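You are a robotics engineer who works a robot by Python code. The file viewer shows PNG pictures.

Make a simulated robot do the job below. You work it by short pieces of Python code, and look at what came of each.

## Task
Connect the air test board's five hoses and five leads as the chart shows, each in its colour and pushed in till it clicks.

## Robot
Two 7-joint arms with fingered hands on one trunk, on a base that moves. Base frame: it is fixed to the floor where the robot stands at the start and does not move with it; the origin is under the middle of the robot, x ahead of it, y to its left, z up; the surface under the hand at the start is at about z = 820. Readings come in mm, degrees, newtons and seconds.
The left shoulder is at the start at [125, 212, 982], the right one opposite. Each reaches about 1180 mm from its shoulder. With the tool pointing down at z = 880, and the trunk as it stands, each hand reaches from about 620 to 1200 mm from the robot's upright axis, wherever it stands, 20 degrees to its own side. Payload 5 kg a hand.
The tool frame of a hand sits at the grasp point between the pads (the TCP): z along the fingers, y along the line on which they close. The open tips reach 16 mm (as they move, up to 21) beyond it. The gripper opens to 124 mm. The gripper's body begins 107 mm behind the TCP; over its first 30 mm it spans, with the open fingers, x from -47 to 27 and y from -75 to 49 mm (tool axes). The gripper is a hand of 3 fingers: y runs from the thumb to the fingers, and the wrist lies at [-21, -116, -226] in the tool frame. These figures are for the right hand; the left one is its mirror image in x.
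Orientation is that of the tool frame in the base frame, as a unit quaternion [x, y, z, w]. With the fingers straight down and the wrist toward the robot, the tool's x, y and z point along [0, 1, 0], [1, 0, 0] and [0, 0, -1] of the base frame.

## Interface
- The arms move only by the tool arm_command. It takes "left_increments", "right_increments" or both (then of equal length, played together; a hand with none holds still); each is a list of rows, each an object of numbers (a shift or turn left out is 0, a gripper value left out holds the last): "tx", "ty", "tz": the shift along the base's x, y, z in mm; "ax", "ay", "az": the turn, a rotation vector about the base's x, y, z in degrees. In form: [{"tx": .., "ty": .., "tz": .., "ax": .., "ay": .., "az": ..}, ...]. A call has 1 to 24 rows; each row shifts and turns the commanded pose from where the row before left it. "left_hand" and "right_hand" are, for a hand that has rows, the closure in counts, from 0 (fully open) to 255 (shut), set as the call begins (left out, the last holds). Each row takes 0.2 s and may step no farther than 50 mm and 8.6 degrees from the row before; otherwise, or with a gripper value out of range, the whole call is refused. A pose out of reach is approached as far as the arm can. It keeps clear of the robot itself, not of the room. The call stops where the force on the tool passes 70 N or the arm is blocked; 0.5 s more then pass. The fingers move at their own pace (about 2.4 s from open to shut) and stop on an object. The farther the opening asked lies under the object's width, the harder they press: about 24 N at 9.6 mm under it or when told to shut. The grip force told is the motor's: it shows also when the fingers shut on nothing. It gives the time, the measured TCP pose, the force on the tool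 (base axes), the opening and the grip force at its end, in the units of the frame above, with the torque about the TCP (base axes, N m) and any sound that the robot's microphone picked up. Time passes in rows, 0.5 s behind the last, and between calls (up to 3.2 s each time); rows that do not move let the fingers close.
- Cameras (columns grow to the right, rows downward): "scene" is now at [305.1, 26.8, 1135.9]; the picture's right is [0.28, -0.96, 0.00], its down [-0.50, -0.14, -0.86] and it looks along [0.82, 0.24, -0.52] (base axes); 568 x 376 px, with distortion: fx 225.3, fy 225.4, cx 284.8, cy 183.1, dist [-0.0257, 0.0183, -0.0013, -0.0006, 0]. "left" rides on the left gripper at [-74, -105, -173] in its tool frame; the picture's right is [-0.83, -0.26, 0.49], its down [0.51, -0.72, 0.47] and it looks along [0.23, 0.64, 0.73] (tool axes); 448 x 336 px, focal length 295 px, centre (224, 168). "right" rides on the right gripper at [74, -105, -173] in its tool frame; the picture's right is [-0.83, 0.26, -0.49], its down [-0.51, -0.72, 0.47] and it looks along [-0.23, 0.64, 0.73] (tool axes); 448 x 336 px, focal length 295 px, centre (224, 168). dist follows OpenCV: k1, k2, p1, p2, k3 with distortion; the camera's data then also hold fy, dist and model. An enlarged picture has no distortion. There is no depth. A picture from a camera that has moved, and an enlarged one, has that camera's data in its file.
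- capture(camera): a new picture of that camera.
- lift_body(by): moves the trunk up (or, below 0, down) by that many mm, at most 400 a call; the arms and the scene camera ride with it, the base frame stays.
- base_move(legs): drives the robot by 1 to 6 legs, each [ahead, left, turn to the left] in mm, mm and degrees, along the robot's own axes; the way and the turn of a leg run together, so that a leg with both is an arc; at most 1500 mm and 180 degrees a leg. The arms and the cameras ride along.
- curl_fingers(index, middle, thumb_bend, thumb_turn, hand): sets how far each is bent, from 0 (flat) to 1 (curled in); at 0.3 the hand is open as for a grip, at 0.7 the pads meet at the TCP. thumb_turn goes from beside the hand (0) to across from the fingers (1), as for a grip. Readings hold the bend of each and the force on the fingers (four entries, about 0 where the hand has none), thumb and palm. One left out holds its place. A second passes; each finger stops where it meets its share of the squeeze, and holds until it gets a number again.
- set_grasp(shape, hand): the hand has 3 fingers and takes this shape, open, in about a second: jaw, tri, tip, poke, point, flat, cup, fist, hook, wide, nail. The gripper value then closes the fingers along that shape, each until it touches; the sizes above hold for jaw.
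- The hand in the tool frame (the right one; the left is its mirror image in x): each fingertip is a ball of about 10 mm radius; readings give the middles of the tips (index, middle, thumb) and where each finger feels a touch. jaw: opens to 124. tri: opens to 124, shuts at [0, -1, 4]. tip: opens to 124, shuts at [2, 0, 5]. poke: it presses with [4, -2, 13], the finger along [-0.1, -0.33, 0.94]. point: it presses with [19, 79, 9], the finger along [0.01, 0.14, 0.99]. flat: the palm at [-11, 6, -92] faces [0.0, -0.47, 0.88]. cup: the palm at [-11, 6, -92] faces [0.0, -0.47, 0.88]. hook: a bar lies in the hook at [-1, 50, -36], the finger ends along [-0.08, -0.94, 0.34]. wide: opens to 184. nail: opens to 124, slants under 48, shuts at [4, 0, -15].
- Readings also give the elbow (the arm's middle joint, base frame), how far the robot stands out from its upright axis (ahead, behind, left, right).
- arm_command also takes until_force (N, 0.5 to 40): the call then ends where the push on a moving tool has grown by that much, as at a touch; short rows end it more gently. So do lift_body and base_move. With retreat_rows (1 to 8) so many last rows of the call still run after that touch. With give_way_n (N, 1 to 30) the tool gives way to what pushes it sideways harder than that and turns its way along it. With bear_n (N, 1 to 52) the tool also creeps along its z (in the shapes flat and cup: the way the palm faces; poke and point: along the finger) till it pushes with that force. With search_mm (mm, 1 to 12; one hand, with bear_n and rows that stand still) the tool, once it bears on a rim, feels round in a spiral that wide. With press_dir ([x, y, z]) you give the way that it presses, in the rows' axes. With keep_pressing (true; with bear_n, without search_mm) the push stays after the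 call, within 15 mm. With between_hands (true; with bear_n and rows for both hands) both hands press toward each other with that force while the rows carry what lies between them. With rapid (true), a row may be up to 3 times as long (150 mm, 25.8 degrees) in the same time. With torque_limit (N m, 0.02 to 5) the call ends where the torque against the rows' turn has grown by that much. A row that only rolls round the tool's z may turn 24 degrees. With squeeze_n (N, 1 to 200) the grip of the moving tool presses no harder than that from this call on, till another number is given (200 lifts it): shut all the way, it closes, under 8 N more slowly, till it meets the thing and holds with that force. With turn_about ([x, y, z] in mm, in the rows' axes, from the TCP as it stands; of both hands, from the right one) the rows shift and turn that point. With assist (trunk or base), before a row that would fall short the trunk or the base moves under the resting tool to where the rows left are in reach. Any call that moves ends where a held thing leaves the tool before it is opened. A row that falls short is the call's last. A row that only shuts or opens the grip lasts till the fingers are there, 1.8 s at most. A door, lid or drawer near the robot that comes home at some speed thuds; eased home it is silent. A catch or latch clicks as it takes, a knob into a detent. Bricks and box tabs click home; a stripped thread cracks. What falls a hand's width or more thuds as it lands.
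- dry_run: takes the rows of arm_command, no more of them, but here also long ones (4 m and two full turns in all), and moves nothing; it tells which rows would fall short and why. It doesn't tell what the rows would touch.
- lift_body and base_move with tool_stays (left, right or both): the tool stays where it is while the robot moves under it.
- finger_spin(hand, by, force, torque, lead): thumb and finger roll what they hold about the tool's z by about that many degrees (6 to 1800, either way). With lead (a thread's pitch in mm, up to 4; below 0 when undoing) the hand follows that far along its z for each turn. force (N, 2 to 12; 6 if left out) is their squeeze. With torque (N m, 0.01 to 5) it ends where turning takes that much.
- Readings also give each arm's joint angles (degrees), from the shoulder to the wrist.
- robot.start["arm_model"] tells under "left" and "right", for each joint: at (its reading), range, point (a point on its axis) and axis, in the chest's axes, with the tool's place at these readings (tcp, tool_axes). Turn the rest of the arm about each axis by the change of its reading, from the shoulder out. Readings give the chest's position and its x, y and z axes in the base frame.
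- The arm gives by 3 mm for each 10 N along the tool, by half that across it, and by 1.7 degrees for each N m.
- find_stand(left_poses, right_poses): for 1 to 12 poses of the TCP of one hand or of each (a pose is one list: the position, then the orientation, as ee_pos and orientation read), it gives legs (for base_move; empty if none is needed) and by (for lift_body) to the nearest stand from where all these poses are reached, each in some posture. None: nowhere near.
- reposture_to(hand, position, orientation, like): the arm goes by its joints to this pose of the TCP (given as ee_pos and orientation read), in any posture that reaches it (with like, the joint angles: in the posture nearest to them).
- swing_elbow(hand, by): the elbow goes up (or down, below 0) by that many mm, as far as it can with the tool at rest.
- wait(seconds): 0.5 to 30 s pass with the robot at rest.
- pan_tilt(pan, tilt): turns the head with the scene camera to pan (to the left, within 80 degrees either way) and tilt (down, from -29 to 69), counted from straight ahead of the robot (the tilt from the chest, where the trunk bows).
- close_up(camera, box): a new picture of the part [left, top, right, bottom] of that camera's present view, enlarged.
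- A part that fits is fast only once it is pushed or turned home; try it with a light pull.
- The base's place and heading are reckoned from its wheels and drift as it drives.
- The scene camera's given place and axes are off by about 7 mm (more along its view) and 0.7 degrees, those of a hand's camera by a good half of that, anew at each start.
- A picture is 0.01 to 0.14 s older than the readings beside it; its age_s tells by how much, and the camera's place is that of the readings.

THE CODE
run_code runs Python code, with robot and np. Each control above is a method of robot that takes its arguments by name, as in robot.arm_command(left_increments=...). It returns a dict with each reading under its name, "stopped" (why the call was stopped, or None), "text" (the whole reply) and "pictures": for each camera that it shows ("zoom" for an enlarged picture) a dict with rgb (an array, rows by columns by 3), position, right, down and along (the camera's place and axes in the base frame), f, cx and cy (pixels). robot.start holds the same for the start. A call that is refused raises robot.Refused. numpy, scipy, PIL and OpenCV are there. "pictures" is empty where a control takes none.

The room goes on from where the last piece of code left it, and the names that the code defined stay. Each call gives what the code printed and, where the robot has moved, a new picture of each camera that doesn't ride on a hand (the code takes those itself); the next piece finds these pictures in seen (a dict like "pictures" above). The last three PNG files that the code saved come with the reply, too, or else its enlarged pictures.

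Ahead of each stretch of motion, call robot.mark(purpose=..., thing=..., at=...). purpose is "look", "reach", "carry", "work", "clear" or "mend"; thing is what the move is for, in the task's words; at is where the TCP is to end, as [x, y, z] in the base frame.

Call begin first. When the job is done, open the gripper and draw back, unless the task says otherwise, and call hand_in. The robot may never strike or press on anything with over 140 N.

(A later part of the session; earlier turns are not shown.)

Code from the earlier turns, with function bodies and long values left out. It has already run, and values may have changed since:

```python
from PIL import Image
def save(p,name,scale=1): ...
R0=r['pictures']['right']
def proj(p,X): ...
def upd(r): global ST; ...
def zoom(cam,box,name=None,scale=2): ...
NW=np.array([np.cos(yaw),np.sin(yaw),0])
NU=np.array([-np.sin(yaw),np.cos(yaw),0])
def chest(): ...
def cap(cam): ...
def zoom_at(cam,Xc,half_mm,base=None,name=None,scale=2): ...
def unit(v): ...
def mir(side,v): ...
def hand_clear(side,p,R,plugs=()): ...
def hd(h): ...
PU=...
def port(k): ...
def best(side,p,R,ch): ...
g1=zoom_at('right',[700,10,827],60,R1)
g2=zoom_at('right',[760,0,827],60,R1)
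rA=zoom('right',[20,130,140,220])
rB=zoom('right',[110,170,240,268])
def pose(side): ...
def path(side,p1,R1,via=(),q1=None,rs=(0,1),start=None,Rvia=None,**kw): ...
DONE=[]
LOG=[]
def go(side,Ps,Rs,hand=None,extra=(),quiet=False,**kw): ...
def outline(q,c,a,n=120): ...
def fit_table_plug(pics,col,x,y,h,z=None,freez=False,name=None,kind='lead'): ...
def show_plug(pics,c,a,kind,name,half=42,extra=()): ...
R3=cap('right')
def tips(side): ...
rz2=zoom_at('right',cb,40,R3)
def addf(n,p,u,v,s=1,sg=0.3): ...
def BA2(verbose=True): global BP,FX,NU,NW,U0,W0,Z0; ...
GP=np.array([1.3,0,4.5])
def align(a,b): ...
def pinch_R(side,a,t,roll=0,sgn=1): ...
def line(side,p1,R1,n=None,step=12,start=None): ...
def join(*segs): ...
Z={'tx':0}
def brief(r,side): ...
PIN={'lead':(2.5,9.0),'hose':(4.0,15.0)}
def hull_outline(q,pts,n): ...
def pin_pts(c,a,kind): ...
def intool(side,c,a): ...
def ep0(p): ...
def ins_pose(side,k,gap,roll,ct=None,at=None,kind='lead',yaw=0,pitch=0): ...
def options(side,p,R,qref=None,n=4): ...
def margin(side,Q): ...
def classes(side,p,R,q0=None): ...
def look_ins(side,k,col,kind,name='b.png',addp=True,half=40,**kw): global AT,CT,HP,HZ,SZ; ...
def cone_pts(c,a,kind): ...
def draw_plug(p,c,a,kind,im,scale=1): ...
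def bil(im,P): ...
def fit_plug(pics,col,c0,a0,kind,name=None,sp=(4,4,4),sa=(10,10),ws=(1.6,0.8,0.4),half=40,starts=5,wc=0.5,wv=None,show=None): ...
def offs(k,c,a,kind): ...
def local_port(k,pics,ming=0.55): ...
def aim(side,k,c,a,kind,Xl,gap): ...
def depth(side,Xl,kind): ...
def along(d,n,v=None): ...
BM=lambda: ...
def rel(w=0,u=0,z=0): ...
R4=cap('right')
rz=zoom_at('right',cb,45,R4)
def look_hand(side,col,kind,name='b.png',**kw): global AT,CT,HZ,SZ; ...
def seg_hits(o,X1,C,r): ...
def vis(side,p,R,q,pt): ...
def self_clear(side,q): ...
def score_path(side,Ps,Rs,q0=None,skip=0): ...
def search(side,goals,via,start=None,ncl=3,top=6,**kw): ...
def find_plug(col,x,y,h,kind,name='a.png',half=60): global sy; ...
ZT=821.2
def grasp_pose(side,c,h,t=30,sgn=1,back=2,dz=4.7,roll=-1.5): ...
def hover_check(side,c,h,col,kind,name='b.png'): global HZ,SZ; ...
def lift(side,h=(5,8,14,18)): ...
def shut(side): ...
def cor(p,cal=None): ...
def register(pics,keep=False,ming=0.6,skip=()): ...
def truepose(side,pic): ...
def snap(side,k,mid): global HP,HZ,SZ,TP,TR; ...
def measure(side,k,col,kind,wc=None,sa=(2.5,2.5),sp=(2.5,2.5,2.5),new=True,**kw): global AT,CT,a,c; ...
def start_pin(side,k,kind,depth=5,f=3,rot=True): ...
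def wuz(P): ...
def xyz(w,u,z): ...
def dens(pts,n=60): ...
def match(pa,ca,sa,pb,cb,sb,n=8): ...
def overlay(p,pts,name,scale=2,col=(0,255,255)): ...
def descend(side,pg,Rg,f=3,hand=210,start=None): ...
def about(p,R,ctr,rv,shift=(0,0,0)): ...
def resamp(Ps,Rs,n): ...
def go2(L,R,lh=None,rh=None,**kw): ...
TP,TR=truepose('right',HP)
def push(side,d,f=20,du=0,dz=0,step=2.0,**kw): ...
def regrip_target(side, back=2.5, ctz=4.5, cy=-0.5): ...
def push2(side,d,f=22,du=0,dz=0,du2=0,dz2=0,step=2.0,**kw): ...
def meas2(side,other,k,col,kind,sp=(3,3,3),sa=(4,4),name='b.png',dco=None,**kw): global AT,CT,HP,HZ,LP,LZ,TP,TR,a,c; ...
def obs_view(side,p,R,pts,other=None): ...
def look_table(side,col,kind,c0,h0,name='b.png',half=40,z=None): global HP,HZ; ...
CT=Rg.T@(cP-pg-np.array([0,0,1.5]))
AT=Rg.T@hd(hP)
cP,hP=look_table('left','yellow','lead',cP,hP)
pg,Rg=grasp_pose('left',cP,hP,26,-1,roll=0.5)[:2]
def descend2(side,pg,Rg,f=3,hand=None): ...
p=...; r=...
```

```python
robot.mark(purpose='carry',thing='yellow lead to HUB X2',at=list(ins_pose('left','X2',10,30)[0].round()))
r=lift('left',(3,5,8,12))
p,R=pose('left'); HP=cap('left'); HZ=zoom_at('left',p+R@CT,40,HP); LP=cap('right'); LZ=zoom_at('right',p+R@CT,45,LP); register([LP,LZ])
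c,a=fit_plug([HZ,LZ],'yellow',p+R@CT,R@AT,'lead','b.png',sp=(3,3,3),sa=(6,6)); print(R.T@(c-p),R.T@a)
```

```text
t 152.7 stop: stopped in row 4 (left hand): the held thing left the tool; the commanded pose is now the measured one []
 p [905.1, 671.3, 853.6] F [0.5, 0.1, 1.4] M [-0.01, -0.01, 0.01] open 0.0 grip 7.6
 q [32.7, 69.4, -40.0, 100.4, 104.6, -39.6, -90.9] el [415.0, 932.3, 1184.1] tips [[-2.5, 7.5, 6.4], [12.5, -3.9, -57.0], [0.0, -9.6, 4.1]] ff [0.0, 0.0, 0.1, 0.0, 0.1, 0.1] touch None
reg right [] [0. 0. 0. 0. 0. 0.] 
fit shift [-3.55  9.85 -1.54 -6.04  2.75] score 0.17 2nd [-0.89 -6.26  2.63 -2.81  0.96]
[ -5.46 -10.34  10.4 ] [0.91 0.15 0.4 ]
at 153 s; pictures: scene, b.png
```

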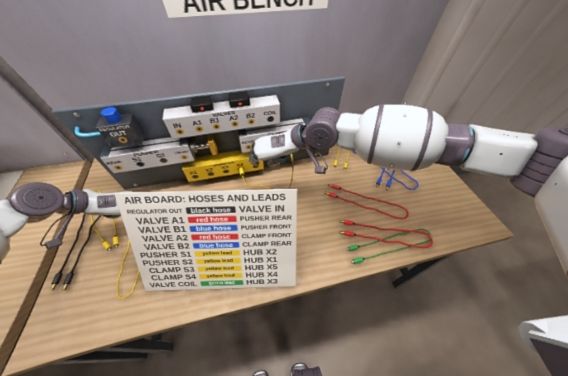

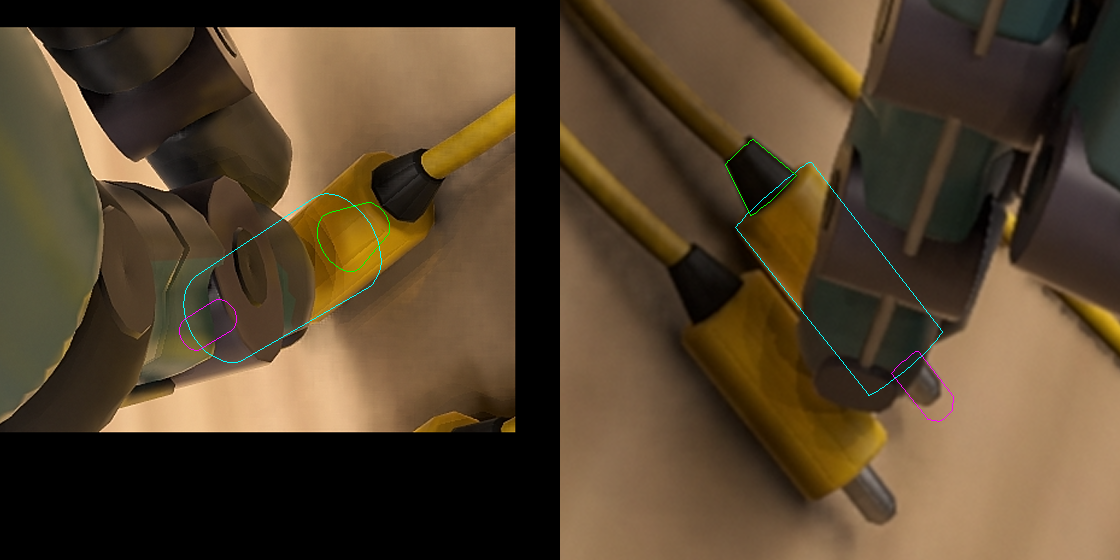

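```python
def start_pose(side,k,t,mis,roll,back,kind,depth=3.5,up=5.3):
    # plug pitched pin-up by mis (about pinch line), pin 'depth' in; pinch 'back' behind centre and 'up' above the axis
    R=pinch_R(side,NW,t+mis,roll,-1)
    sx=1 if side=='left' else -1
    at=np.array([sx*np.cos(np.radians(t)),0,np.sin(np.radians(t))]); nt=np.array([-sx*np.sin(np.radians(t)),0,np.cos(np.radians(t))])
    ct=mir(side,GP)+at*back+nt*up
    tip=ct+at*(14+PIN[kind][1])
    return port(k)+NW*depth-R@tip,R
for k,side,kind in [('X2','left','lead'),('X1','left','lead'),('S1','left','lead'),('S2','left','lead'),('X5','right','lead'),('X3','right','lead'),('S3','right','lead'),('CR','right','hose'),('B2','right','hose'),('PF','right','hose'),('OUT','left','hose')]:
    for t,mis in ((8,0),(8,5),(12,4)):
        o=[]
        for roll in (-15,0,15,30,45,60):
            p_,R_=start_pose(side,k,t,mis,roll,8,kind); hc=hand_clear(side,p_,R_,DONE); b=best(side,p_,R_,chest())
            o.append('r%d:%d(%d)/%s'%(roll,*hc['board'],'--' if b is None else '%d'%b[0]))
        print(k,t,mis,' '.join(o))
```

```text
X2 8 0 r-15:-5(16)/44 r0:-2(16)/31 r15:-10(16)/37 r30:-10(16)/45 r45:-10(16)/47 r60:0(7)/49
X2 8 5 r-15:9(13)/57 r0:16(16)/47 r15:9(16)/47 r30:10(16)/59 r45:8(7)/62 r60:8(7)/56
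X2 12 4 r-15:12(13)/64 r0:18(17)/46 r15:19(13)/41 r30:17(13)/57 r45:13(7)/69 r60:12(17)/57
X1 8 0 r-15:4(16)/33 r0:-10(16)/38 r15:-10(16)/47 r30:-10(16)/48 r45:-4(16)/53 r60:0(7)/55
X1 8 5 r-15:9(13)/49 r0:9(16)/53 r15:8(7)/63 r30:8(7)/67 r45:8(7)/72 r60:8(7)/58
X1 12 4 r-15:12(13)/57 r0:18(5)/60 r15:12(7)/69 r30:12(7)/77 r45:12(7)/82 r60:12(7)/57
S1 8 0 r-15:3(5)/93 r0:0(7)/108 r15:0(7)/107 r30:0(7)/124 r45:0(7)/137 r60:6(17)/141
S1 8 5 r-15:9(13)/102 r0:8(7)/120 r15:8(7)/125 r30:8(7)/140 r45:8(7)/151 r60:10(17)/139
S1 12 4 r-15:12(13)/109 r0:12(7)/128 r15:12(7)/135 r30:11(13)/150 r45:11(13)/161 r60:12(17)/138
S2 8 0 r-15:0(7)/84 r0:3(0)/76 r15:6(0)/85 r30:3(5)/99 r45:0(7)/105 r60:0(7)/100
S2 8 5 r-15:8(7)/91 r0:11(7)/86 r15:15(5)/98 r30:12(5)/118 r45:8(7)/118 r60:8(7)/111
S2 12 4 r-15:12(13)/99 r0:15(7)/94 r15:19(17)/106 r30:18(17)/129 r45:12(7)/125 r60:12(17)/119
X5 8 0 r-15:-5(16)/42 r0:-3(16)/57 r15:0(7)/72 r30:-7(16)/52 r45:-2(16)/57 r60:0(7)/51
X5 8 5 r-15:9(13)/58 r0:8(7)/74 r15:8(7)/81 r30:8(7)/70 r45:8(7)/75 r60:8(7)/56
X5 12 4 r-15:12(13)/67 r0:13(7)/84 r15:12(7)/88 r30:12(7)/81 r45:12(7)/84 r60:12(7)/55
X3 8 0 r-15:-5(16)/36 r0:-10(16)/36 r15:-10(16)/43 r30:-10(16)/47 r45:-10(16)/48 r60:6(7)/47
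X3 8 5 r-15:9(13)/51 r0:9(16)/52 r15:9(16)/59 r30:10(16)/65 r45:10(16)/65 r60:10(17)/55
X3 12 4 r-15:12(13)/60 r0:18(17)/60 r15:19(13)/67 r30:18(17)/75 r45:15(17)/74 r60:12(17)/55
S3 8 0 r-15:0(7)/111 r0:0(7)/102 r15:0(7)/94 r30:0(7)/95 r45:0(7)/78 r60:3(7)/68
S3 8 5 r-15:8(7)/123 r0:8(7)/116 r15:8(7)/113 r30:8(7)/112 r45:8(7)/90 r60:9(7)/84
S3 12 4 r-15:12(13)/129 r0:12(7)/125 r15:12(7)/124 r30:12(7)/121 r45:12(7)/99 r60:12(17)/94
CR 8 0 r-15:6(7)/112 r0:6(7)/102 r15:6(7)/96 r30:6(7)/98 r45:6(7)/71 r60:4(16)/63
CR 8 5 r-15:14(7)/118 r0:14(7)/110 r15:14(7)/111 r30:14(7)/113 r45:14(7)/84 r60:14(7)/81
CR 12 4 r-15:18(7)/121 r0:18(7)/115 r15:18(7)/120 r30:18(13)/122 r45:18(13)/94 r60:18(17)/92
B2 8 0 r-15:9(13)/181 r0:16(13)/162 r15:16(13)/137 r30:16(17)/111 r45:13(17)/101 r60:11(17)/92
B2 8 5 r-15:13(13)/188 r0:18(13)/173 r15:19(17)/146 r30:18(17)/126 r45:17(17)/120 r60:15(17)/104
B2 12 4 r-15:16(13)/194 r0:21(13)/180 r15:22(17)/155 r30:21(17)/135 r45:19(17)/131 r60:18(17)/111
PF 8 0 r-15:11(13)/93 r0:9(5)/80 r15:7(7)/56 r30:-4(16)/39 r45:-4(16)/43 r60:-4(16)/46
PF 8 5 r-15:14(13)/98 r0:18(5)/89 r15:14(7)/68 r30:14(7)/55 r45:14(7)/57 r60:14(7)/60
PF 12 4 r-15:17(13)/103 r0:23(17)/94 r15:19(7)/76 r30:18(13)/64 r45:18(13)/63 r60:18(7)/66
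OUT 8 0 r-15:11(17)/164 r0:8(13)/163 r15:8(13)/151 r30:8(13)/143 r45:8(13)/144 r60:8(13)/149
OUT 8 5 r-15:15(13)/166 r0:12(13)/167 r15:12(13)/157 r30:12(13)/156 r45:12(13)/158 r60:12(13)/162
OUT 12 4 r-15:18(13)/169 r0:15(13)/170 r15:15(13)/162 r30:15(13)/161 r45:15(13)/167 r60:15(13)/171
at 153 s; pictures: none, as the robot has not moved
```

```python
TT=9; BK=6.5
pg,Rg=grasp_pose('left',cP,hP,TT,-1,back=BK,roll=0.5)[:2]
robot.mark(purpose='mend',thing='yellow lead (plug for HUB X2): new grip',at=list(pg.round()))
s=line('left',pg+[0,0,19],Rg,4)
print(score_path('left',*s))
r=go('left',*s,hand=210)
cP,hP=look_table('left','yellow','lead',cP,hP)
pg,Rg=grasp_pose('left',cP,hP,TT,-1,back=BK,roll=0.5)[:2]; print(pg-pose('left')[0])
```

```text
{'n': 4, 'err': 0.0, 'mend': 51, 'mmin': 45, 'cl': 48, 'clend': 63, 'self': 21, 'dq': 5, 'tot': 26, 'q': [43, 65, -44, 93, 104, -58, -80]}
t 154.0 stop:  []
 p [901.0, 671.3, 855.7] F [-0.3, -0.2, -0.2] M [0.02, 0.04, 0.03] open 21.6 grip 0.0
 q [42.3, 64.8, -43.5, 93.4, 103.8, -58.3, -79.3] el [453.3, 912.7, 1167.2] tips [[-1.5, 21.4, 4.6], [12.5, -3.9, -57.0], [-0.2, -21.9, 3.9]] ff [0.0, 0.1, 0.0, 0.0, 0.0, 0.1] touch None
plug [911.29 672.18 828.2 ] heading 1.3 score 0.18
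 plug in tool [ 5.92 -0.87 28.76]
[  4.35   0.98 -18.16]
at 154 s; pictures: scene, b.png
```

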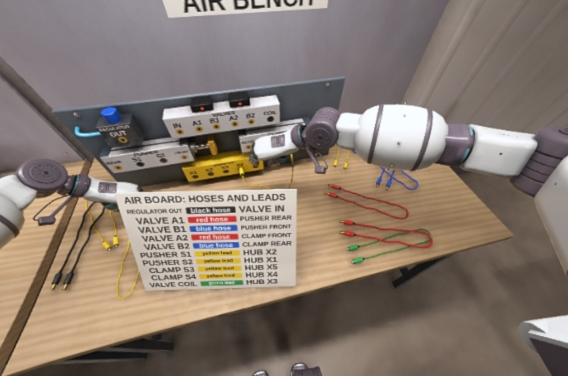

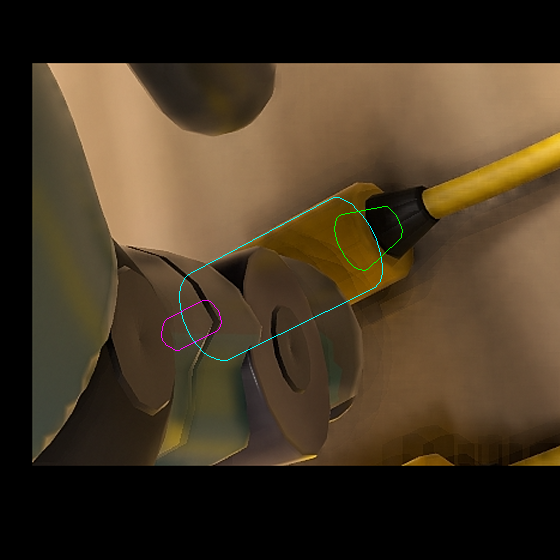

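```python
def reg_cam(cam,keys,base=None,half=35):
    base=base or cap(cam); Zs=[]
    for k in keys:
        if k in DONE: continue
        uv=proj(cor(base),port(k))[0]
        if 5<uv[0]<base['rgb'].shape[1]-5 and 5<uv[1]<base['rgb'].shape[0]-5: Zs.append(zoom_at(cam,port(k),half,base))
    register([base]+Zs); return base
LP=reg_cam('right',['X1','X2','X3','S1','S2','PR','PF','IN']); dcR=LP['dc'].copy()
c0=np.array([906.5,671.5,ZT+7])
LZ=zoom_at('right',c0,45,LP); LZ['dc']=dcR
c,a=fit_plug([HZ,LZ],'yellow',c0,hd(3),'lead','b.png',sp=(4,4,0.3),sa=(6,0.3)); print(c,np.degrees(np.arctan2(a[1],a[0])))
```

```text
reg right ['S3', 'X1', 'X2', 'X1', 'X2', 'X3', 'PR', 'S1', 'S2', 'S1', 'S2', 'PF', 'PR', 'S1', 'S2', 'PF', 'IN'] [-0.13 -1.44 -0.51  0.02 -0.04 -0.  ] rms 0.37
fit shift [ 0.09  0.4  -0.48 -1.25  0.17] score 0.38 2nd [-0.01 -0.01 -0.01  0.03  0.05]
[906.57 671.9  827.72] 1.7507706872500164
at 154 s; pictures: b.png
```

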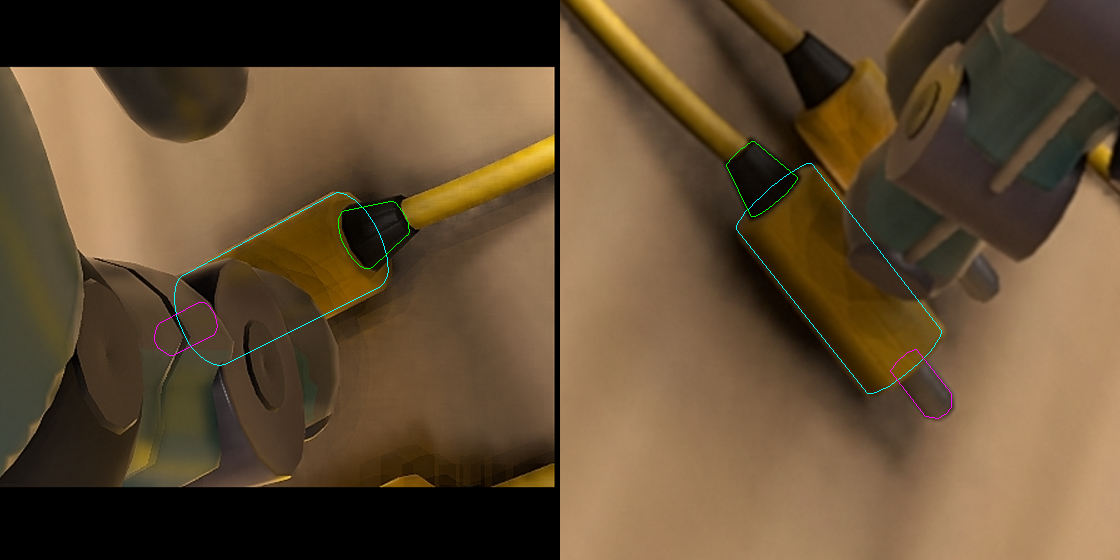

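```python
cP=np.array([c[0],c[1],ZT+7]); hP=2.0
pg,Rg=grasp_pose('left',cP,hP,TT,-1,back=BK,roll=0.5)[:2]
r=descend2('left',pg,Rg)
def shut2(side,n=10):
    r=upd(robot.arm_command(**{side+'_increments':[Z],side+'_hand':255},squeeze_n=n)); brief(r,side); return r
HP=cap('left'); HZ=zoom_at('left',cP,40,HP); LZ=zoom_at('right',cP,45,LP); LZ['dc']=dcR
c,a=fit_plug([HZ,LZ],'yellow',cP,hd(hP),'lead','b.png',sp=(2,2,0.5),sa=(3,0.3)); p,R=pose('left'); print(R.T@(c-p))
```

```text
t 156.6 stop: stopped in row 10 (left hand): the force on the tool changed by as much as was asked; the commanded pose now lies on the row's line, as far along as the tool go []
 p [899.9, 669.8, 838.5] F [0.1, 0.2, 0.5] M [0.0, -0.01, 0.03] open 21.5 grip 0.1
 q [41.7, 63.4, -43.7, 91.4, 103.9, -59.0, -82.4] el [457.0, 909.1, 1158.2] tips [[-1.5, 21.4, 4.6], [12.5, -3.9, -57.0], [-0.2, -21.9, 3.9]] ff [0.0, 0.0, 0.0, 0.1, 0.4, 0.0] touch [None, None, [-5.0, -26.5, 16.9]]
 tips z 13.5 12.4 vs plan [-0.7 -2.1  1. ]
fit shift [ 0.47  1.74 -1.36 -0.16  0.23] score 0.29 2nd [-0.01 -0.01 -0.03  0.02  0.03]
[ 5.51 -3.74 12.51]
at 157 s; pictures: scene, b.png
```

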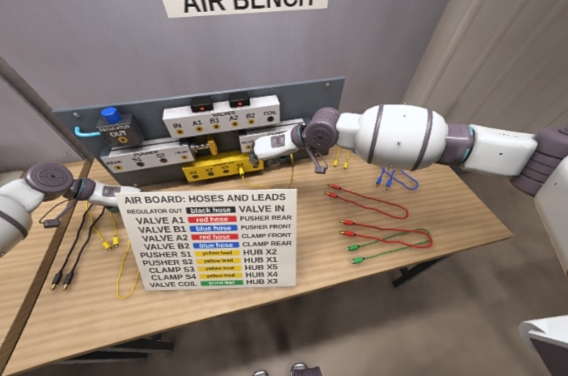

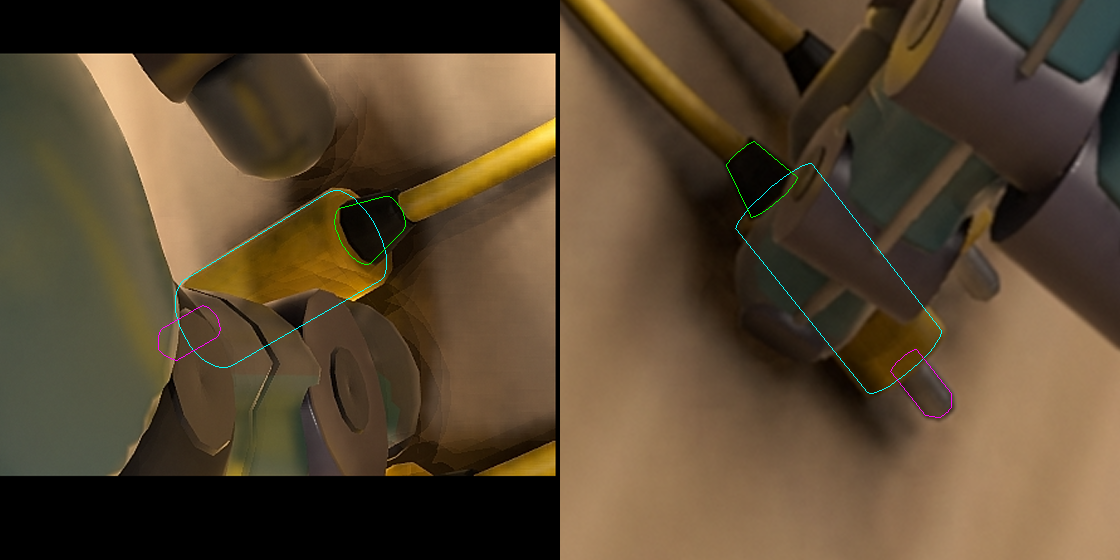

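```python
def own_fit(side,col,kind,c0,h0,name='b.png'):
    global HP,HZ
    p,R=pose(side); zt=min((p+R@np.array([sx,-26.3,16.5]))[2] for sx in (-5,5))
    HP=cap(side); HZ=zoom_at(side,c0,40,HP)
    c,a=fit_plug([HZ],col,np.array([c0[0],c0[1],zt+7]),hd(h0),kind,name,sp=(3,3,0.1),sa=(4,0.2))
    ct=R.T@(c-p); print(' table z',zt.round(1),'plug in tool',ct,R.T@a); return c,a
c,a=own_fit('left','yellow','lead',cP,hP)
```

```text
fit shift [-0.62  2.09  0.01 -0.01  0.05] score 0.39 2nd [-0.    0.01  0.01  0.01 -0.02]
 table z 820.3 plug in tool [ 4.52 -4.13 11.91] [0.99 0.05 0.16]
at 157 s; pictures: b.png
```

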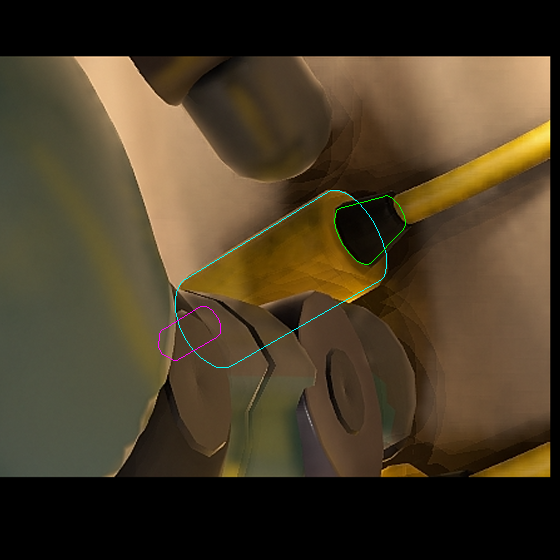

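```python
r=upd(robot.arm_command(left_increments=[{'ty':2.8,'tz':-0.3}])); brief(r,'left')
r=shut2('left',10)
```

```text
t 157.3 stop:  []
 p [901.0, 673.2, 837.4] F [-0.3, -0.5, 0.9] M [0.01, -0.02, -0.01] open 22.6 grip 0.1
 q [41.7, 63.4, -43.5, 91.0, 104.1, -59.2, -82.8] el [457.0, 909.1, 1158.2] tips [[-1.5, 21.4, 4.6], [12.5, -3.9, -57.0], [-0.2, -21.9, 3.9]] ff [0.0, 0.0, 0.1, 0.0, 1.5, 0.0] touch [None, None, [-5.3, -25.7, 16.1]]
t 158.8 stop:  []
 p [901.0, 673.2, 837.4] F [1.0, -1.1, -0.6] M [-0.02, 0.02, -0.04] open 10.4 grip 9.5
 q [41.7, 63.4, -43.5, 91.0, 104.1, -59.2, -82.8] el [457.0, 909.1, 1158.2] tips [[-2.5, 13.3, 4.4], [13.2, -4.3, -62.9], [-0.2, -13.5, 3.6]] ff [6.8, 0.0, 0.0, 0.0, 7.0, 0.1] touch [[-2.5, 7.2, 7.8], None, [-0.4, -5.7, 7.2]]
at 159 s; pictures: scene
```

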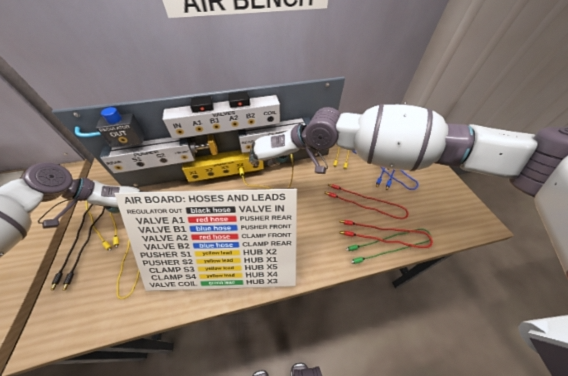

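```python
CT=np.array([4.5,0.2,11.0]); AT=pose('left')[1].T@hd(hP)
robot.mark(purpose='carry',thing='yellow lead to HUB X2',at=list(ins_pose('left','X2',10,30)[0].round()))
r=lift('left',(3,6,10,14))
def look2(side,other,col,kind,dco=None,sp=(3,3,3),sa=(6,6),name='b.png',regown=False):
    global HP,HZ,LP,LZ,c,a,CT,AT
    p,R=pose(side); c0=p+R@CT; HP=cap(side); HZ=zoom_at(side,c0,40,HP); LP=cap(other); LZ=zoom_at(other,c0,45,LP)
    if dco is not None: LZ['dc']=dco; LP['dc']=dco
    c,a=fit_plug([HZ,LZ],col,c0,R@AT,kind,name,sp=sp,sa=sa); CT,AT=R.T@(c-p),R.T@a; print(' CT',CT,'AT',AT,'tilt',np.degrees(np.arctan2(AT[2],abs(AT[0]))).round(1))
look2('left','right','yellow','lead',dcR)
```

```text
t 160.1 stop:  []
 p [901.3, 673.3, 870.4] F [0.0, 0.3, -0.6] M [-0.03, -0.03, -0.01] open 10.0 grip 9.8
 q [42.6, 65.1, -42.4, 93.6, 104.4, -60.6, -80.3] el [454.4, 916.1, 1168.9] tips [[-2.5, 13.3, 4.4], [12.4, -2.9, -70.5], [-0.2, -13.5, 3.6]] ff [6.6, 0.0, 0.0, 0.0, 7.0, 0.0] touch [[-2.9, 7.8, 8.2], None, [-1.1, -6.0, 6.8]]
fit shift [-2.55  0.62  0.2  -1.84  0.65] score 0.29 2nd [ 1.39 -0.12  0.02 -1.76  0.73]
 CT [ 2.05 -0.54 10.38] AT [0.99 0.08 0.15] tilt 8.5
at 160 s; pictures: scene, b.png
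```

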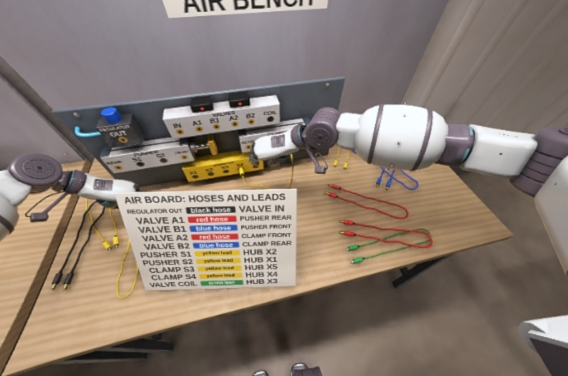

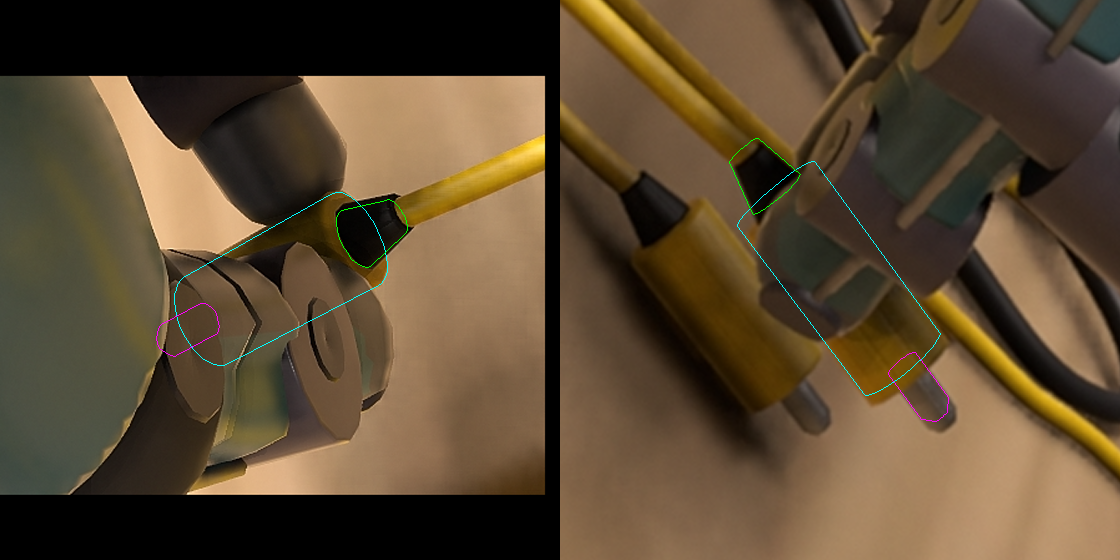

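```python
CT=np.array([3.8,-0.4,10.7]); AT=unit(np.array([0.99,0.06,0.15]))
for roll in (0,15,30,40):
  for pit in (-3,-5):
    pi_,Ri=ins_pose('left','X2',9,roll,pitch=pit); ps,Rs_=ins_pose('left','X2',-3.5,roll,pitch=pit)
    p,R=pose('left')
    s=path('left',pi_,Ri,via=[p+[10,-10,30],pi_-NW*35+NU*70+[0,0,15]],vmax=25)
    print(roll,pit,score_path('left',*s),hand_clear('left',ps,Rs_,DONE))
```

```text
0 -3 {'n': 12, 'err': 0.0, 'mend': 45, 'mmin': 42, 'cl': -19, 'clend': -19, 'self': 17, 'dq': 4, 'tot': 50, 'q': [55, 46, -52, 99, 78, -59, -49]} {'table': (89, 11), 'board': (10, 0), 'chart': (53, 14), 'plugs': (58, 12)}
0 -5 {'n': 12, 'err': 0.0, 'mend': 44, 'mmin': 42, 'cl': -21, 'clend': -21, 'self': 18, 'dq': 4, 'tot': 51, 'q': [54, 47, -52, 100, 76, -57, -49]} {'table': (88, 11), 'board': (15, 13), 'chart': (50, 14), 'plugs': (58, 12)}
15 -3 {'n': 12, 'err': 0.0, 'mend': 48, 'mmin': 46, 'cl': 13, 'clend': 13, 'self': 17, 'dq': 2, 'tot': 31, 'q': [49, 48, -46, 96, 96, -51, -65]} {'table': (78, 11), 'board': (0, 16), 'chart': (63, 14), 'plugs': (73, 12)}
15 -5 {'n': 12, 'err': 0.0, 'mend': 47, 'mmin': 45, 'cl': 11, 'clend': 11, 'self': 18, 'dq': 2, 'tot': 32, 'q': [48, 48, -46, 97, 95, -50, -66]} {'table': (77, 11), 'board': (7, 16), 'chart': (62, 14), 'plugs': (73, 12)}
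30 -3 {'n': 12, 'err': 0.0, 'mend': 49, 'mmin': 49, 'cl': 12, 'clend': 12, 'self': 18, 'dq': 3, 'tot': 30, 'q': [42, 46, -39, 90, 115, -51, -83]} {'table': (66, 11), 'board': (0, 16), 'chart': (82, 14), 'plugs': (88, 12)}
30 -5 {'n': 12, 'err': 0.0, 'mend': 49, 'mmin': 49, 'cl': 16, 'clend': 16, 'self': 18, 'dq': 3, 'tot': 30, 'q': [41, 46, -39, 91, 115, -50, -85]} {'table': (65, 11), 'board': (4, 16), 'chart': (82, 14), 'plugs': (88, 12)}
40 -3 {'n': 12, 'err': 0.0, 'mend': 37, 'mmin': 37, 'cl': 8, 'clend': 8, 'self': 18, 'dq': 4, 'tot': 40, 'q': [38, 43, -34, 85, 127, -55, -93]} {'table': (57, 11), 'board': (-5, 16), 'chart': (100, 14), 'plugs': (98, 12)}
40 -5 {'n': 12, 'err': 0.0, 'mend': 37, 'mmin': 37, 'cl': 11, 'clend': 11, 'self': 18, 'dq': 5, 'tot': 41, 'q': [37, 43, -34, 85, 127, -54, -95]} {'table': (55, 11), 'board': (-1, 16), 'chart': (101, 14), 'plugs': (97, 12)}
at 160 s; pictures: none, as the robot has not moved
```

```python
ROLL=30; PIT=-5.5
pi_,Ri=ins_pose('left','X2',9,ROLL,pitch=PIT); p,R=pose('left')
s=path('left',pi_,Ri,via=[p+[10,-10,30],pi_-NW*30+NU*70+[0,0,15]],vmax=22)
print(score_path('left',*s))
r=go('left',*s)
LP=reg_cam('right',['X1','X2','X3','S1','S2','PR','PF','IN']); dcR=LP['dc'].copy()
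def meas3(side,other,k,col,kind,dco,sp=(3,3,3),sa=(4,4),name='b.png',keys=None,c0=None,a0=None,**kw):
    global LP,HP,LZ,HZ,TP,TR,c,a,CT,AT
    p,R=pose(side); cc=p+R@CT
    HP=reg_cam(side,keys or list(PU)); HZ=zoom_at(side,cc,45,HP); HZ['dc']=HP['dc']
    LZ=zoom_at(other,(cc+port(k))/2,45); LZ['dc']=dco
    TP,TR=truepose(side,HP); print('true-read',TP-p)
    c,a=fit_plug([LZ,HZ],col,TP+TR@CT if c0 is None else c0,TR@AT if a0 is None else a0,kind,name,sp=sp,sa=sa,**kw)
    offs(k,c,a,kind); CT,AT=TR.T@(c-TP),TR.T@a; print('CT',CT,'AT',AT)
meas3('left','right','X2','yellow','lead',dcR)
save(LP,'a.png'); save(HP,'c.png')
```

```text
{'n': 13, 'err': 0.0, 'mend': 49, 'mmin': 49, 'cl': 17, 'clend': 17, 'self': 18, 'dq': 3, 'tot': 30, 'q': [41, 46, -39, 91, 115, -50, -85]}
t 163.3 stop: stopped in row 13 (left hand): the held thing left the tool; the commanded pose is now the measured one []
 p [963.9, 448.8, 889.4] F [-0.5, 0.1, 0.3] M [-0.01, 0.0, 0.01] open 0.1 grip 0.9
 q [40.7, 46.8, -38.3, 91.3, 114.4, -50.1, -84.0] el [507.4, 824.7, 1059.7] tips [[-3.2, 10.2, 4.9], [12.4, -3.6, -57.0], [0.3, -9.9, 4.1]] ff [0.0, 0.0, 0.1, 0.0, 0.0, 0.0] touch None
reg right ['S3', 'X1', 'X2', 'X1', 'X2', 'X3', 'PF', 'PF', 'IN'] [ 0.37 -0.87  0.07  0.1  -0.11 -0.09] rms 0.64
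reg left ['X1', 'B1', 'A2', 'A2', 'B2', 'A2', 'B2', 'COIL', 'B2', 'COIL', 'S3', 'S3', 'S3', 'X1', 'X3', 'X5'] [-2.88 -0.88  1.82  0.03 -0.05 -0.04] rms 0.30
true-read [ 2.43 -1.52  2.32]
fit shift [-1.56  1.9  -1.23 -0.06  3.43] score 0.06 2nd [ 0.05 -0.16  0.   -2.03 -0.56]
tip-port: w -12.79 u 6.31 z 2.66 axis yaw -0.3 pitch 8.6
CT [ 2.38 -2.74 10.61] AT [0.99 0.09 0.1 ]
at 163 s; pictures: scene, b.png, a.png, c.png
```

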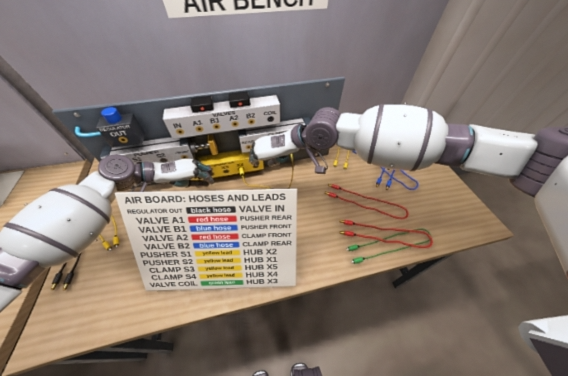

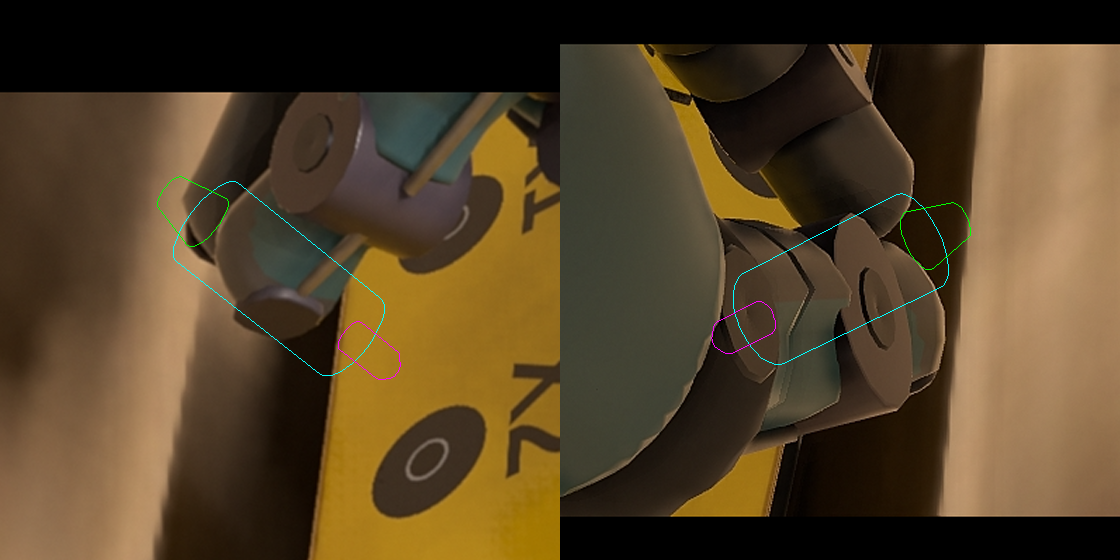

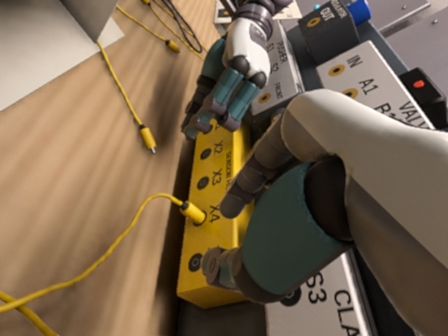

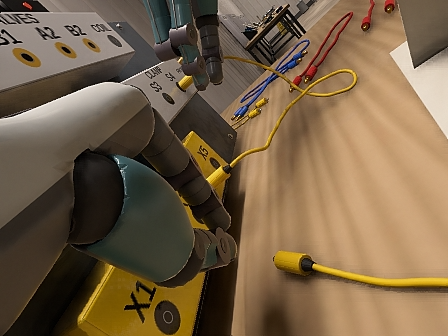

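```python
print(r['text'][-300:])
z=zoom('right',[60,0,220,120],'a.png'); z2=zoom('right',[90,90,200,175],'b.png')
S3=cap('scene'); z3=zoom('scene',[30,200,200,313],'c.png')
```

```text
nds out: [696.0, 260.0, 641.0, 634.0]
chest position: [303.7, 280.0, 1356.3]
chest axes: [[0.9732, 0.0003, -0.2297], [-0.0004, 1.0, -0.0003], [0.2297, 0.0004, 0.9732]]
head pan, tilt: [-8.0, 52.0]
stopped in row 13 (left hand): the held thing left the tool; the commanded pose is now the measured one
at 163 s; pictures: a.png, b.png, c.png
```

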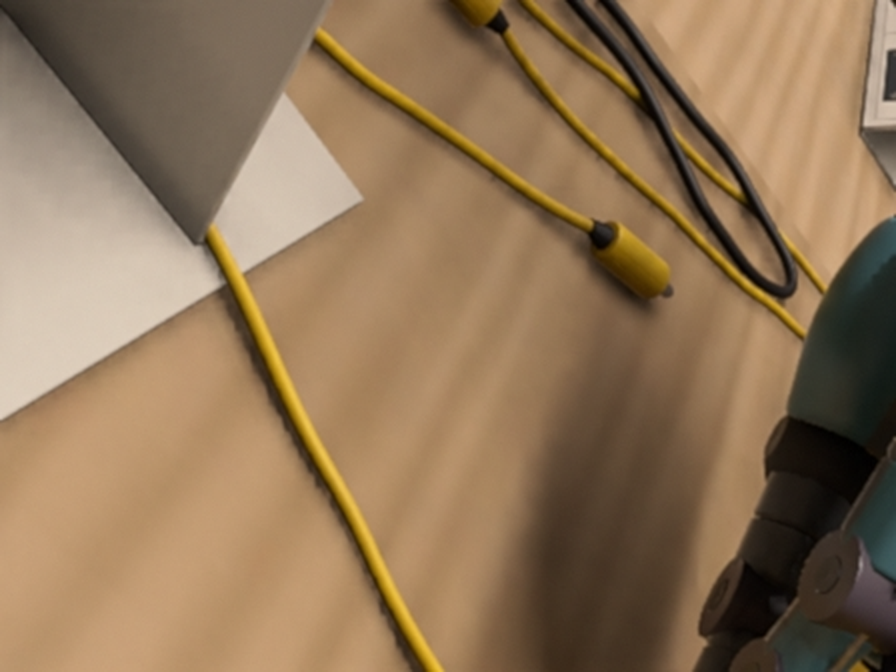

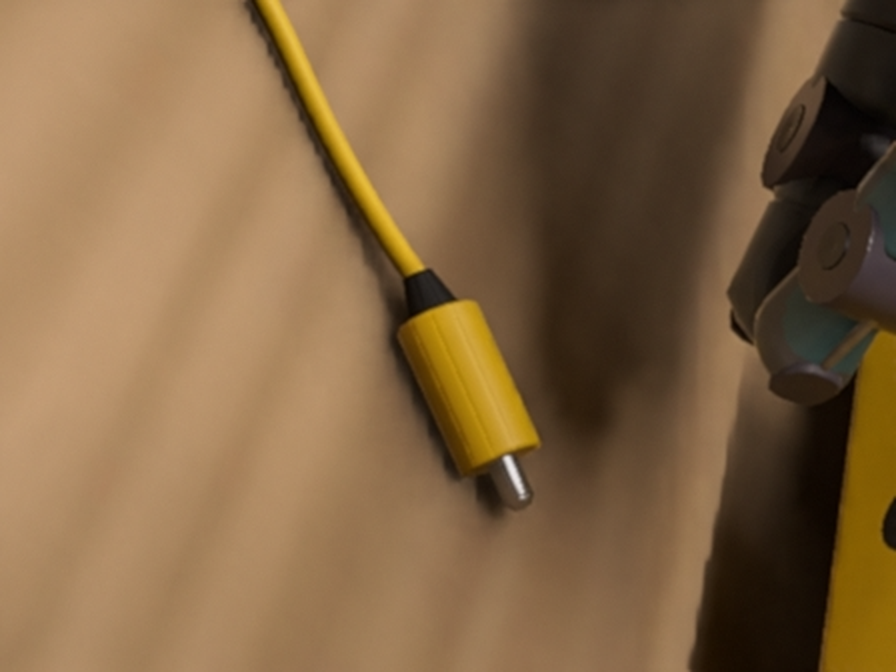

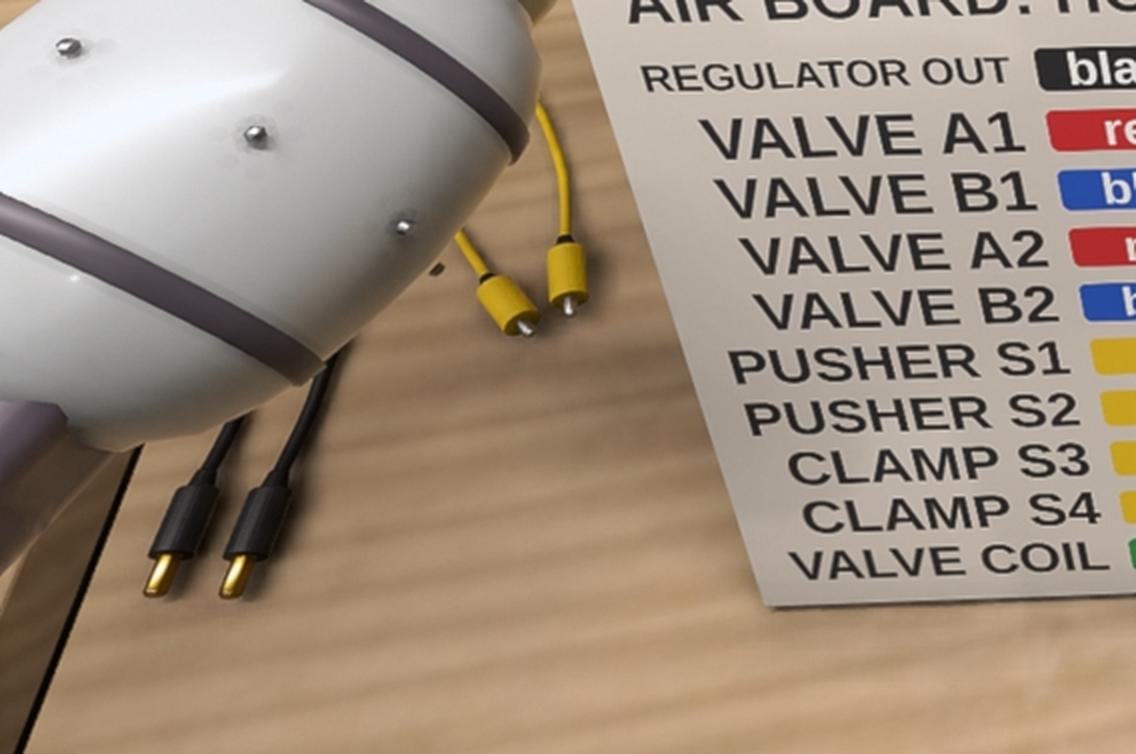

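```python
import os,glob,time
print(os.getcwd(), sorted((os.path.getmtime(f),f) for f in glob.glob('*.png')))
print(len(LOG)); 
for e in LOG[:6]: print(str(e)[:400])
def walk(o,nm,d=0):
    if isinstance(o,dict):
        if 'rgb' in o: yield nm,o
        elif 'text' in o and 'clock' in o: yield nm,o
        elif d<2:
            for k,v in o.items(): yield from walk(v,nm+'.'+str(k),d+1)
    elif isinstance(o,(list,tuple)) and d<2 and len(o)<60:
        for i,v in enumerate(o): yield from walk(v,nm+'[%d]'%i,d+1)
for k,v in list(globals().items()):
    if k.startswith('__'): continue
    for nm,o in walk(v,k):
        print(nm,(o.get('cam'),np.round(o['position'])) if 'rgb' in o else (o['clock'],o.get('right_shape'),o.get('left_shape')),end='; ')
```

```text
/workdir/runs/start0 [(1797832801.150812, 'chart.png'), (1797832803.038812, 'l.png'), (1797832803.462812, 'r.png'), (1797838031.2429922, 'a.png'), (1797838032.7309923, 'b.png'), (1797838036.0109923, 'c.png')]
31
('right', array([[ 934.6 ,  316.6 , 1218.6 ],
       [ 928.36,  299.96, 1217.28],
       [ 913.24,  263.14, 1212.53],
       [ 894.57,  223.63, 1203.94],
       [ 873.83,  186.3 , 1191.3 ],
       [ 851.05,  152.15, 1174.09],
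       [ 826.86,  122.75, 1152.28],
       [ 803.05,  100.01, 1127.41],
       [ 780.12,   83.57, 1100.21],
       [ 758.43,   72.86, 1071.3 ],
       [ 738.35,   67.31, 1041
('right', array([[673.9 , 103.3 , 889.3 ],
       [673.92, 101.49, 878.45],
       [673.93,  99.68, 867.6 ],
       [673.95,  97.87, 856.75],
       [673.95,  97.87, 851.08],
       [673.95,  97.87, 845.41],
       [673.95,  97.87, 839.75],
       [673.95,  97.87, 838.32],
       [673.95,  97.87, 836.89],
       [673.95,  97.87, 835.46],
       [673.95,  97.87, 834.03],
       [673.95,  97.87, 832
('right', array([[674.6 ,  97.4 , 838.6 ],
       [675.05,  97.78, 838.6 ],
       [675.49,  98.15, 838.6 ],
       [675.49,  98.15, 837.51],
       [675.49,  98.15, 836.43],
       [675.49,  98.15, 835.34],
       [675.49,  98.15, 834.26],
       [675.49,  98.15, 833.17],
       [675.49,  98.15, 832.09],
       [675.49,  98.15, 831.  ]]), array([[[-0.85, -0.16, -0.5 ],
        [-0.14,  0.99, -0.0
('right', array([[674.7 ,  89.7 , 887.5 ],
       [678.34,  83.52, 900.43],
       [686.7 ,  73.68, 921.98],
       [696.89,  66.02, 940.19],
       [708.64,  60.39, 955.37],
       [721.71,  56.65, 967.75],
       [735.82,  54.65, 977.6 ],
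       [750.72,  54.24, 985.17],
       [766.13,  55.29, 990.74],
       [781.79,  57.62, 994.57],
       [797.44,  61.11, 996.92],
       [812.79,  65.6 , 998
('right', array([[ 991.2 ,  143.2 ,  981.9 ],
       [ 993.95,  143.79,  982.13],
       [ 996.71,  144.38,  982.37],
       [ 999.46,  144.98,  982.6 ],
       [1000.85,  145.1 ,  982.6 ],
       [1002.25,  145.23,  982.6 ],
       [1003.64,  145.36,  982.6 ],
       [1005.04,  145.49,  982.6 ],
       [1006.43,  145.61,  982.6 ],
       [1007.83,  145.74,  982.6 ],
       [1009.22,  145.87,  982
('right', array([[1016.2 ,  156.4 ,  979.3 ],
       [1016.14,  156.19,  979.99],
       [1016.09,  155.99,  980.67],
       [1016.03,  155.78,  981.36],
       [1015.98,  155.58,  982.04],
       [1017.14,  155.68,  982.04],
       [1018.3 ,  155.79,  982.04],
       [1019.46,  155.89,  982.04],
       [1020.63,  156.  ,  982.04],
       [1021.79,  156.11,  982.04],
       [1022.95,  156.21,  982
seen.scene (None, array([ 439.,  270., 1505.])); z ('right', array([ 814.,  122., 1067.])); l.pictures.left ('left', array([ 412.,  488., 1442.])); r (163.3, 'tip', 'tip'); S0 ('scene', array([ 305.,   27., 1136.])); L0 ('left', array([ 412.,  488., 1442.])); R0 ('right', array([ 536.,  110., 1392.])); z1 ('scene', array([ 305.,   27., 1136.])); z2 ('right', array([ 814.,  122., 1067.])); z3 ('scene', array([ 439.,  270., 1505.])); zl ('left', array([ 412.,  488., 1442.])); zr ('right', array([ 536.,  110., 1392.])); zs ('scene', array([ 305.,   27., 1136.])); za ('scene', array([ 305.,   27., 1136.])); zb ('right', array([ 536.,  110., 1392.])); zc ('left', array([ 412.,  488., 1442.])); ST (163.3, 'tip', 'tip'); S1 ('scene', array([ 159.,   27., 1537.])); h2 ('scene', array([ 159.,   27., 1537.])); h3 ('scene', array([ 159.,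   27., 1537.])); t1 ('scene', array([ 159.,   27., 1537.])); t2 ('scene', array([ 159.,   27., 1537.])); t3 ('scene', array([ 159.,   27., 1537.])); g1 ('right', array([ 535.,  111., 1392.])); g2 ('right', array([ 535.,  111., 1392.])); S2 ('scene', array([ 440.,  269., 1504.])); L2 ('left', array([ 708.,  769., 1442.])); sA ('scene', array([ 440.,  269., 1504.])); sB ('scene', array([ 440.,  269., 1504.])); sC ('scene', array([ 440.,  269., 1504.])); sD ('scene', array([ 440.,  269., 1504.])); rA ('right', array([ 830.,  392., 1393.])); rB ('right', array([ 830.,  392., 1393.])); lA ('left', array([ 708.,  769., 1442.])); sy ('scene', array([ 438.,  266., 1506.])); ch1 ('scene', array([ 440.,  269., 1504.])); ch2 ('scene', array([ 440.,  269., 1504.])); R3 ('right', array([ 720.,    6., 1077.])); S3 ('scene', array([ 439.,  270., 1505.])); rz ('right', array([ 710.,  -53., 1022.])); sz ('scene', array([ 440.,  269., 1505.])); rz2 ('right', array([ 720.,    6., 1077.])); sz2 ('scene', array([ 439.,  269., 1505.])); cr ('right', array([ 720.,    6., 1077.])); cs ('scene', array([ 440.,  269., 1505.])); R4 ('right', array([ 710.,  -53., 1022.])); HP ('left', array([835., 605., 969.])); HZ ('left', array([835., 605., 969.])); SZ ('scene', array([ 441.,  269., 1504.])); hz2 ('right', array([ 998.,  -43., 1089.])); s4 ('scene', array([ 439.,  269., 1506.])); z_ ('scene', array([ 440.,  269., 1504.])); z2_ ('right', array([ 995.,  196., 1063.])); z3_ ('scene', array([ 440.,  269., 1505.])); zs_ ('scene', array([ 440.,  269., 1505.])); LP ('right', array([ 814.,  122., 1067.])); hz_ ('right', array([ 728.,  -98., 1050.])); rp ('scene', array([ 440.,  269., 1504.])); LZ ('right', array([ 814.,  122., 1067.]));
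at 163 s; pictures: none, as the robot has not moved
```

```python
def grid(pics,name,w=448):
    ims=[Image.fromarray(p['rgb']) for p in pics]; ims=[i.resize((w,int(i.height*w/i.width))) for i in ims]
    H=max(i.height for i in ims); n=len(ims); cols=min(n,3); G=Image.new('RGB',(w*cols,H*((n+cols-1)//cols)))
    for j,i in enumerate(ims): G.paste(i,((j%cols)*w,(j//cols)*H))
    G.save(name)
grid([R0,g1,g2,rA,rB,R3,rz,rz2,R4],'a.png')
for e in LOG[:3]: print(len(e), e[1][-1], e[2][-1].round(2), e[3:] )
```

```text
6 [673.62 101.37 889.33] [[-0.84 -0.23 -0.49]
 [-0.2   0.97 -0.12]
 [ 0.5   0.   -0.87]] (array([112.6,  30.2, -88.5, 115.3,  63. , -89. ,  85.2]), array([ 79.3,  57.3, -96.1, 111.3, 116.8, -68.7, -52.4]), (array([ 303.7,  280.1, 1356.1]), array([[ 0.97, -0.  ,  0.23],
       [ 0.  ,  1.  ,  0.  ],
       [-0.23,  0.  ,  0.97]])))
6 [673.95  97.87 829.75] [[-0.86 -0.16 -0.49]
 [-0.14  0.99 -0.07]
 [ 0.5   0.01 -0.87]] (array([ 79.3,  57.3, -96.1, 111.3, 116.8, -68.7, -52.4]), array([ 74.5,  57. , -95.9, 107.5, 115.5, -64.4, -54.4]), (array([ 303.7,  280.1, 1356.1]), array([[ 0.97, -0.  ,  0.23],
       [ 0.  ,  1.  ,  0.  ],
       [-0.23,  0.  ,  0.97]])))
6 [675.49  98.15 831.  ] [[-0.86 -0.16 -0.49]
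 [-0.14  0.99 -0.07]
 [ 0.5   0.01 -0.87]] (array([ 74.5,  57. , -95.9, 107.5, 115.5, -64.4, -54.4]), array([ 74.4,  56.9, -95.9, 107.4, 115.4, -64.4, -54.4]), (array([ 303.6,  280.2, 1356.1]), array([[ 0.97, -0.  ,  0.23],
       [ 0.  ,  1.  ,  0.  ],
       [-0.23, -0.  ,  0.97]])))
at 163 s; pictures: a.png
```

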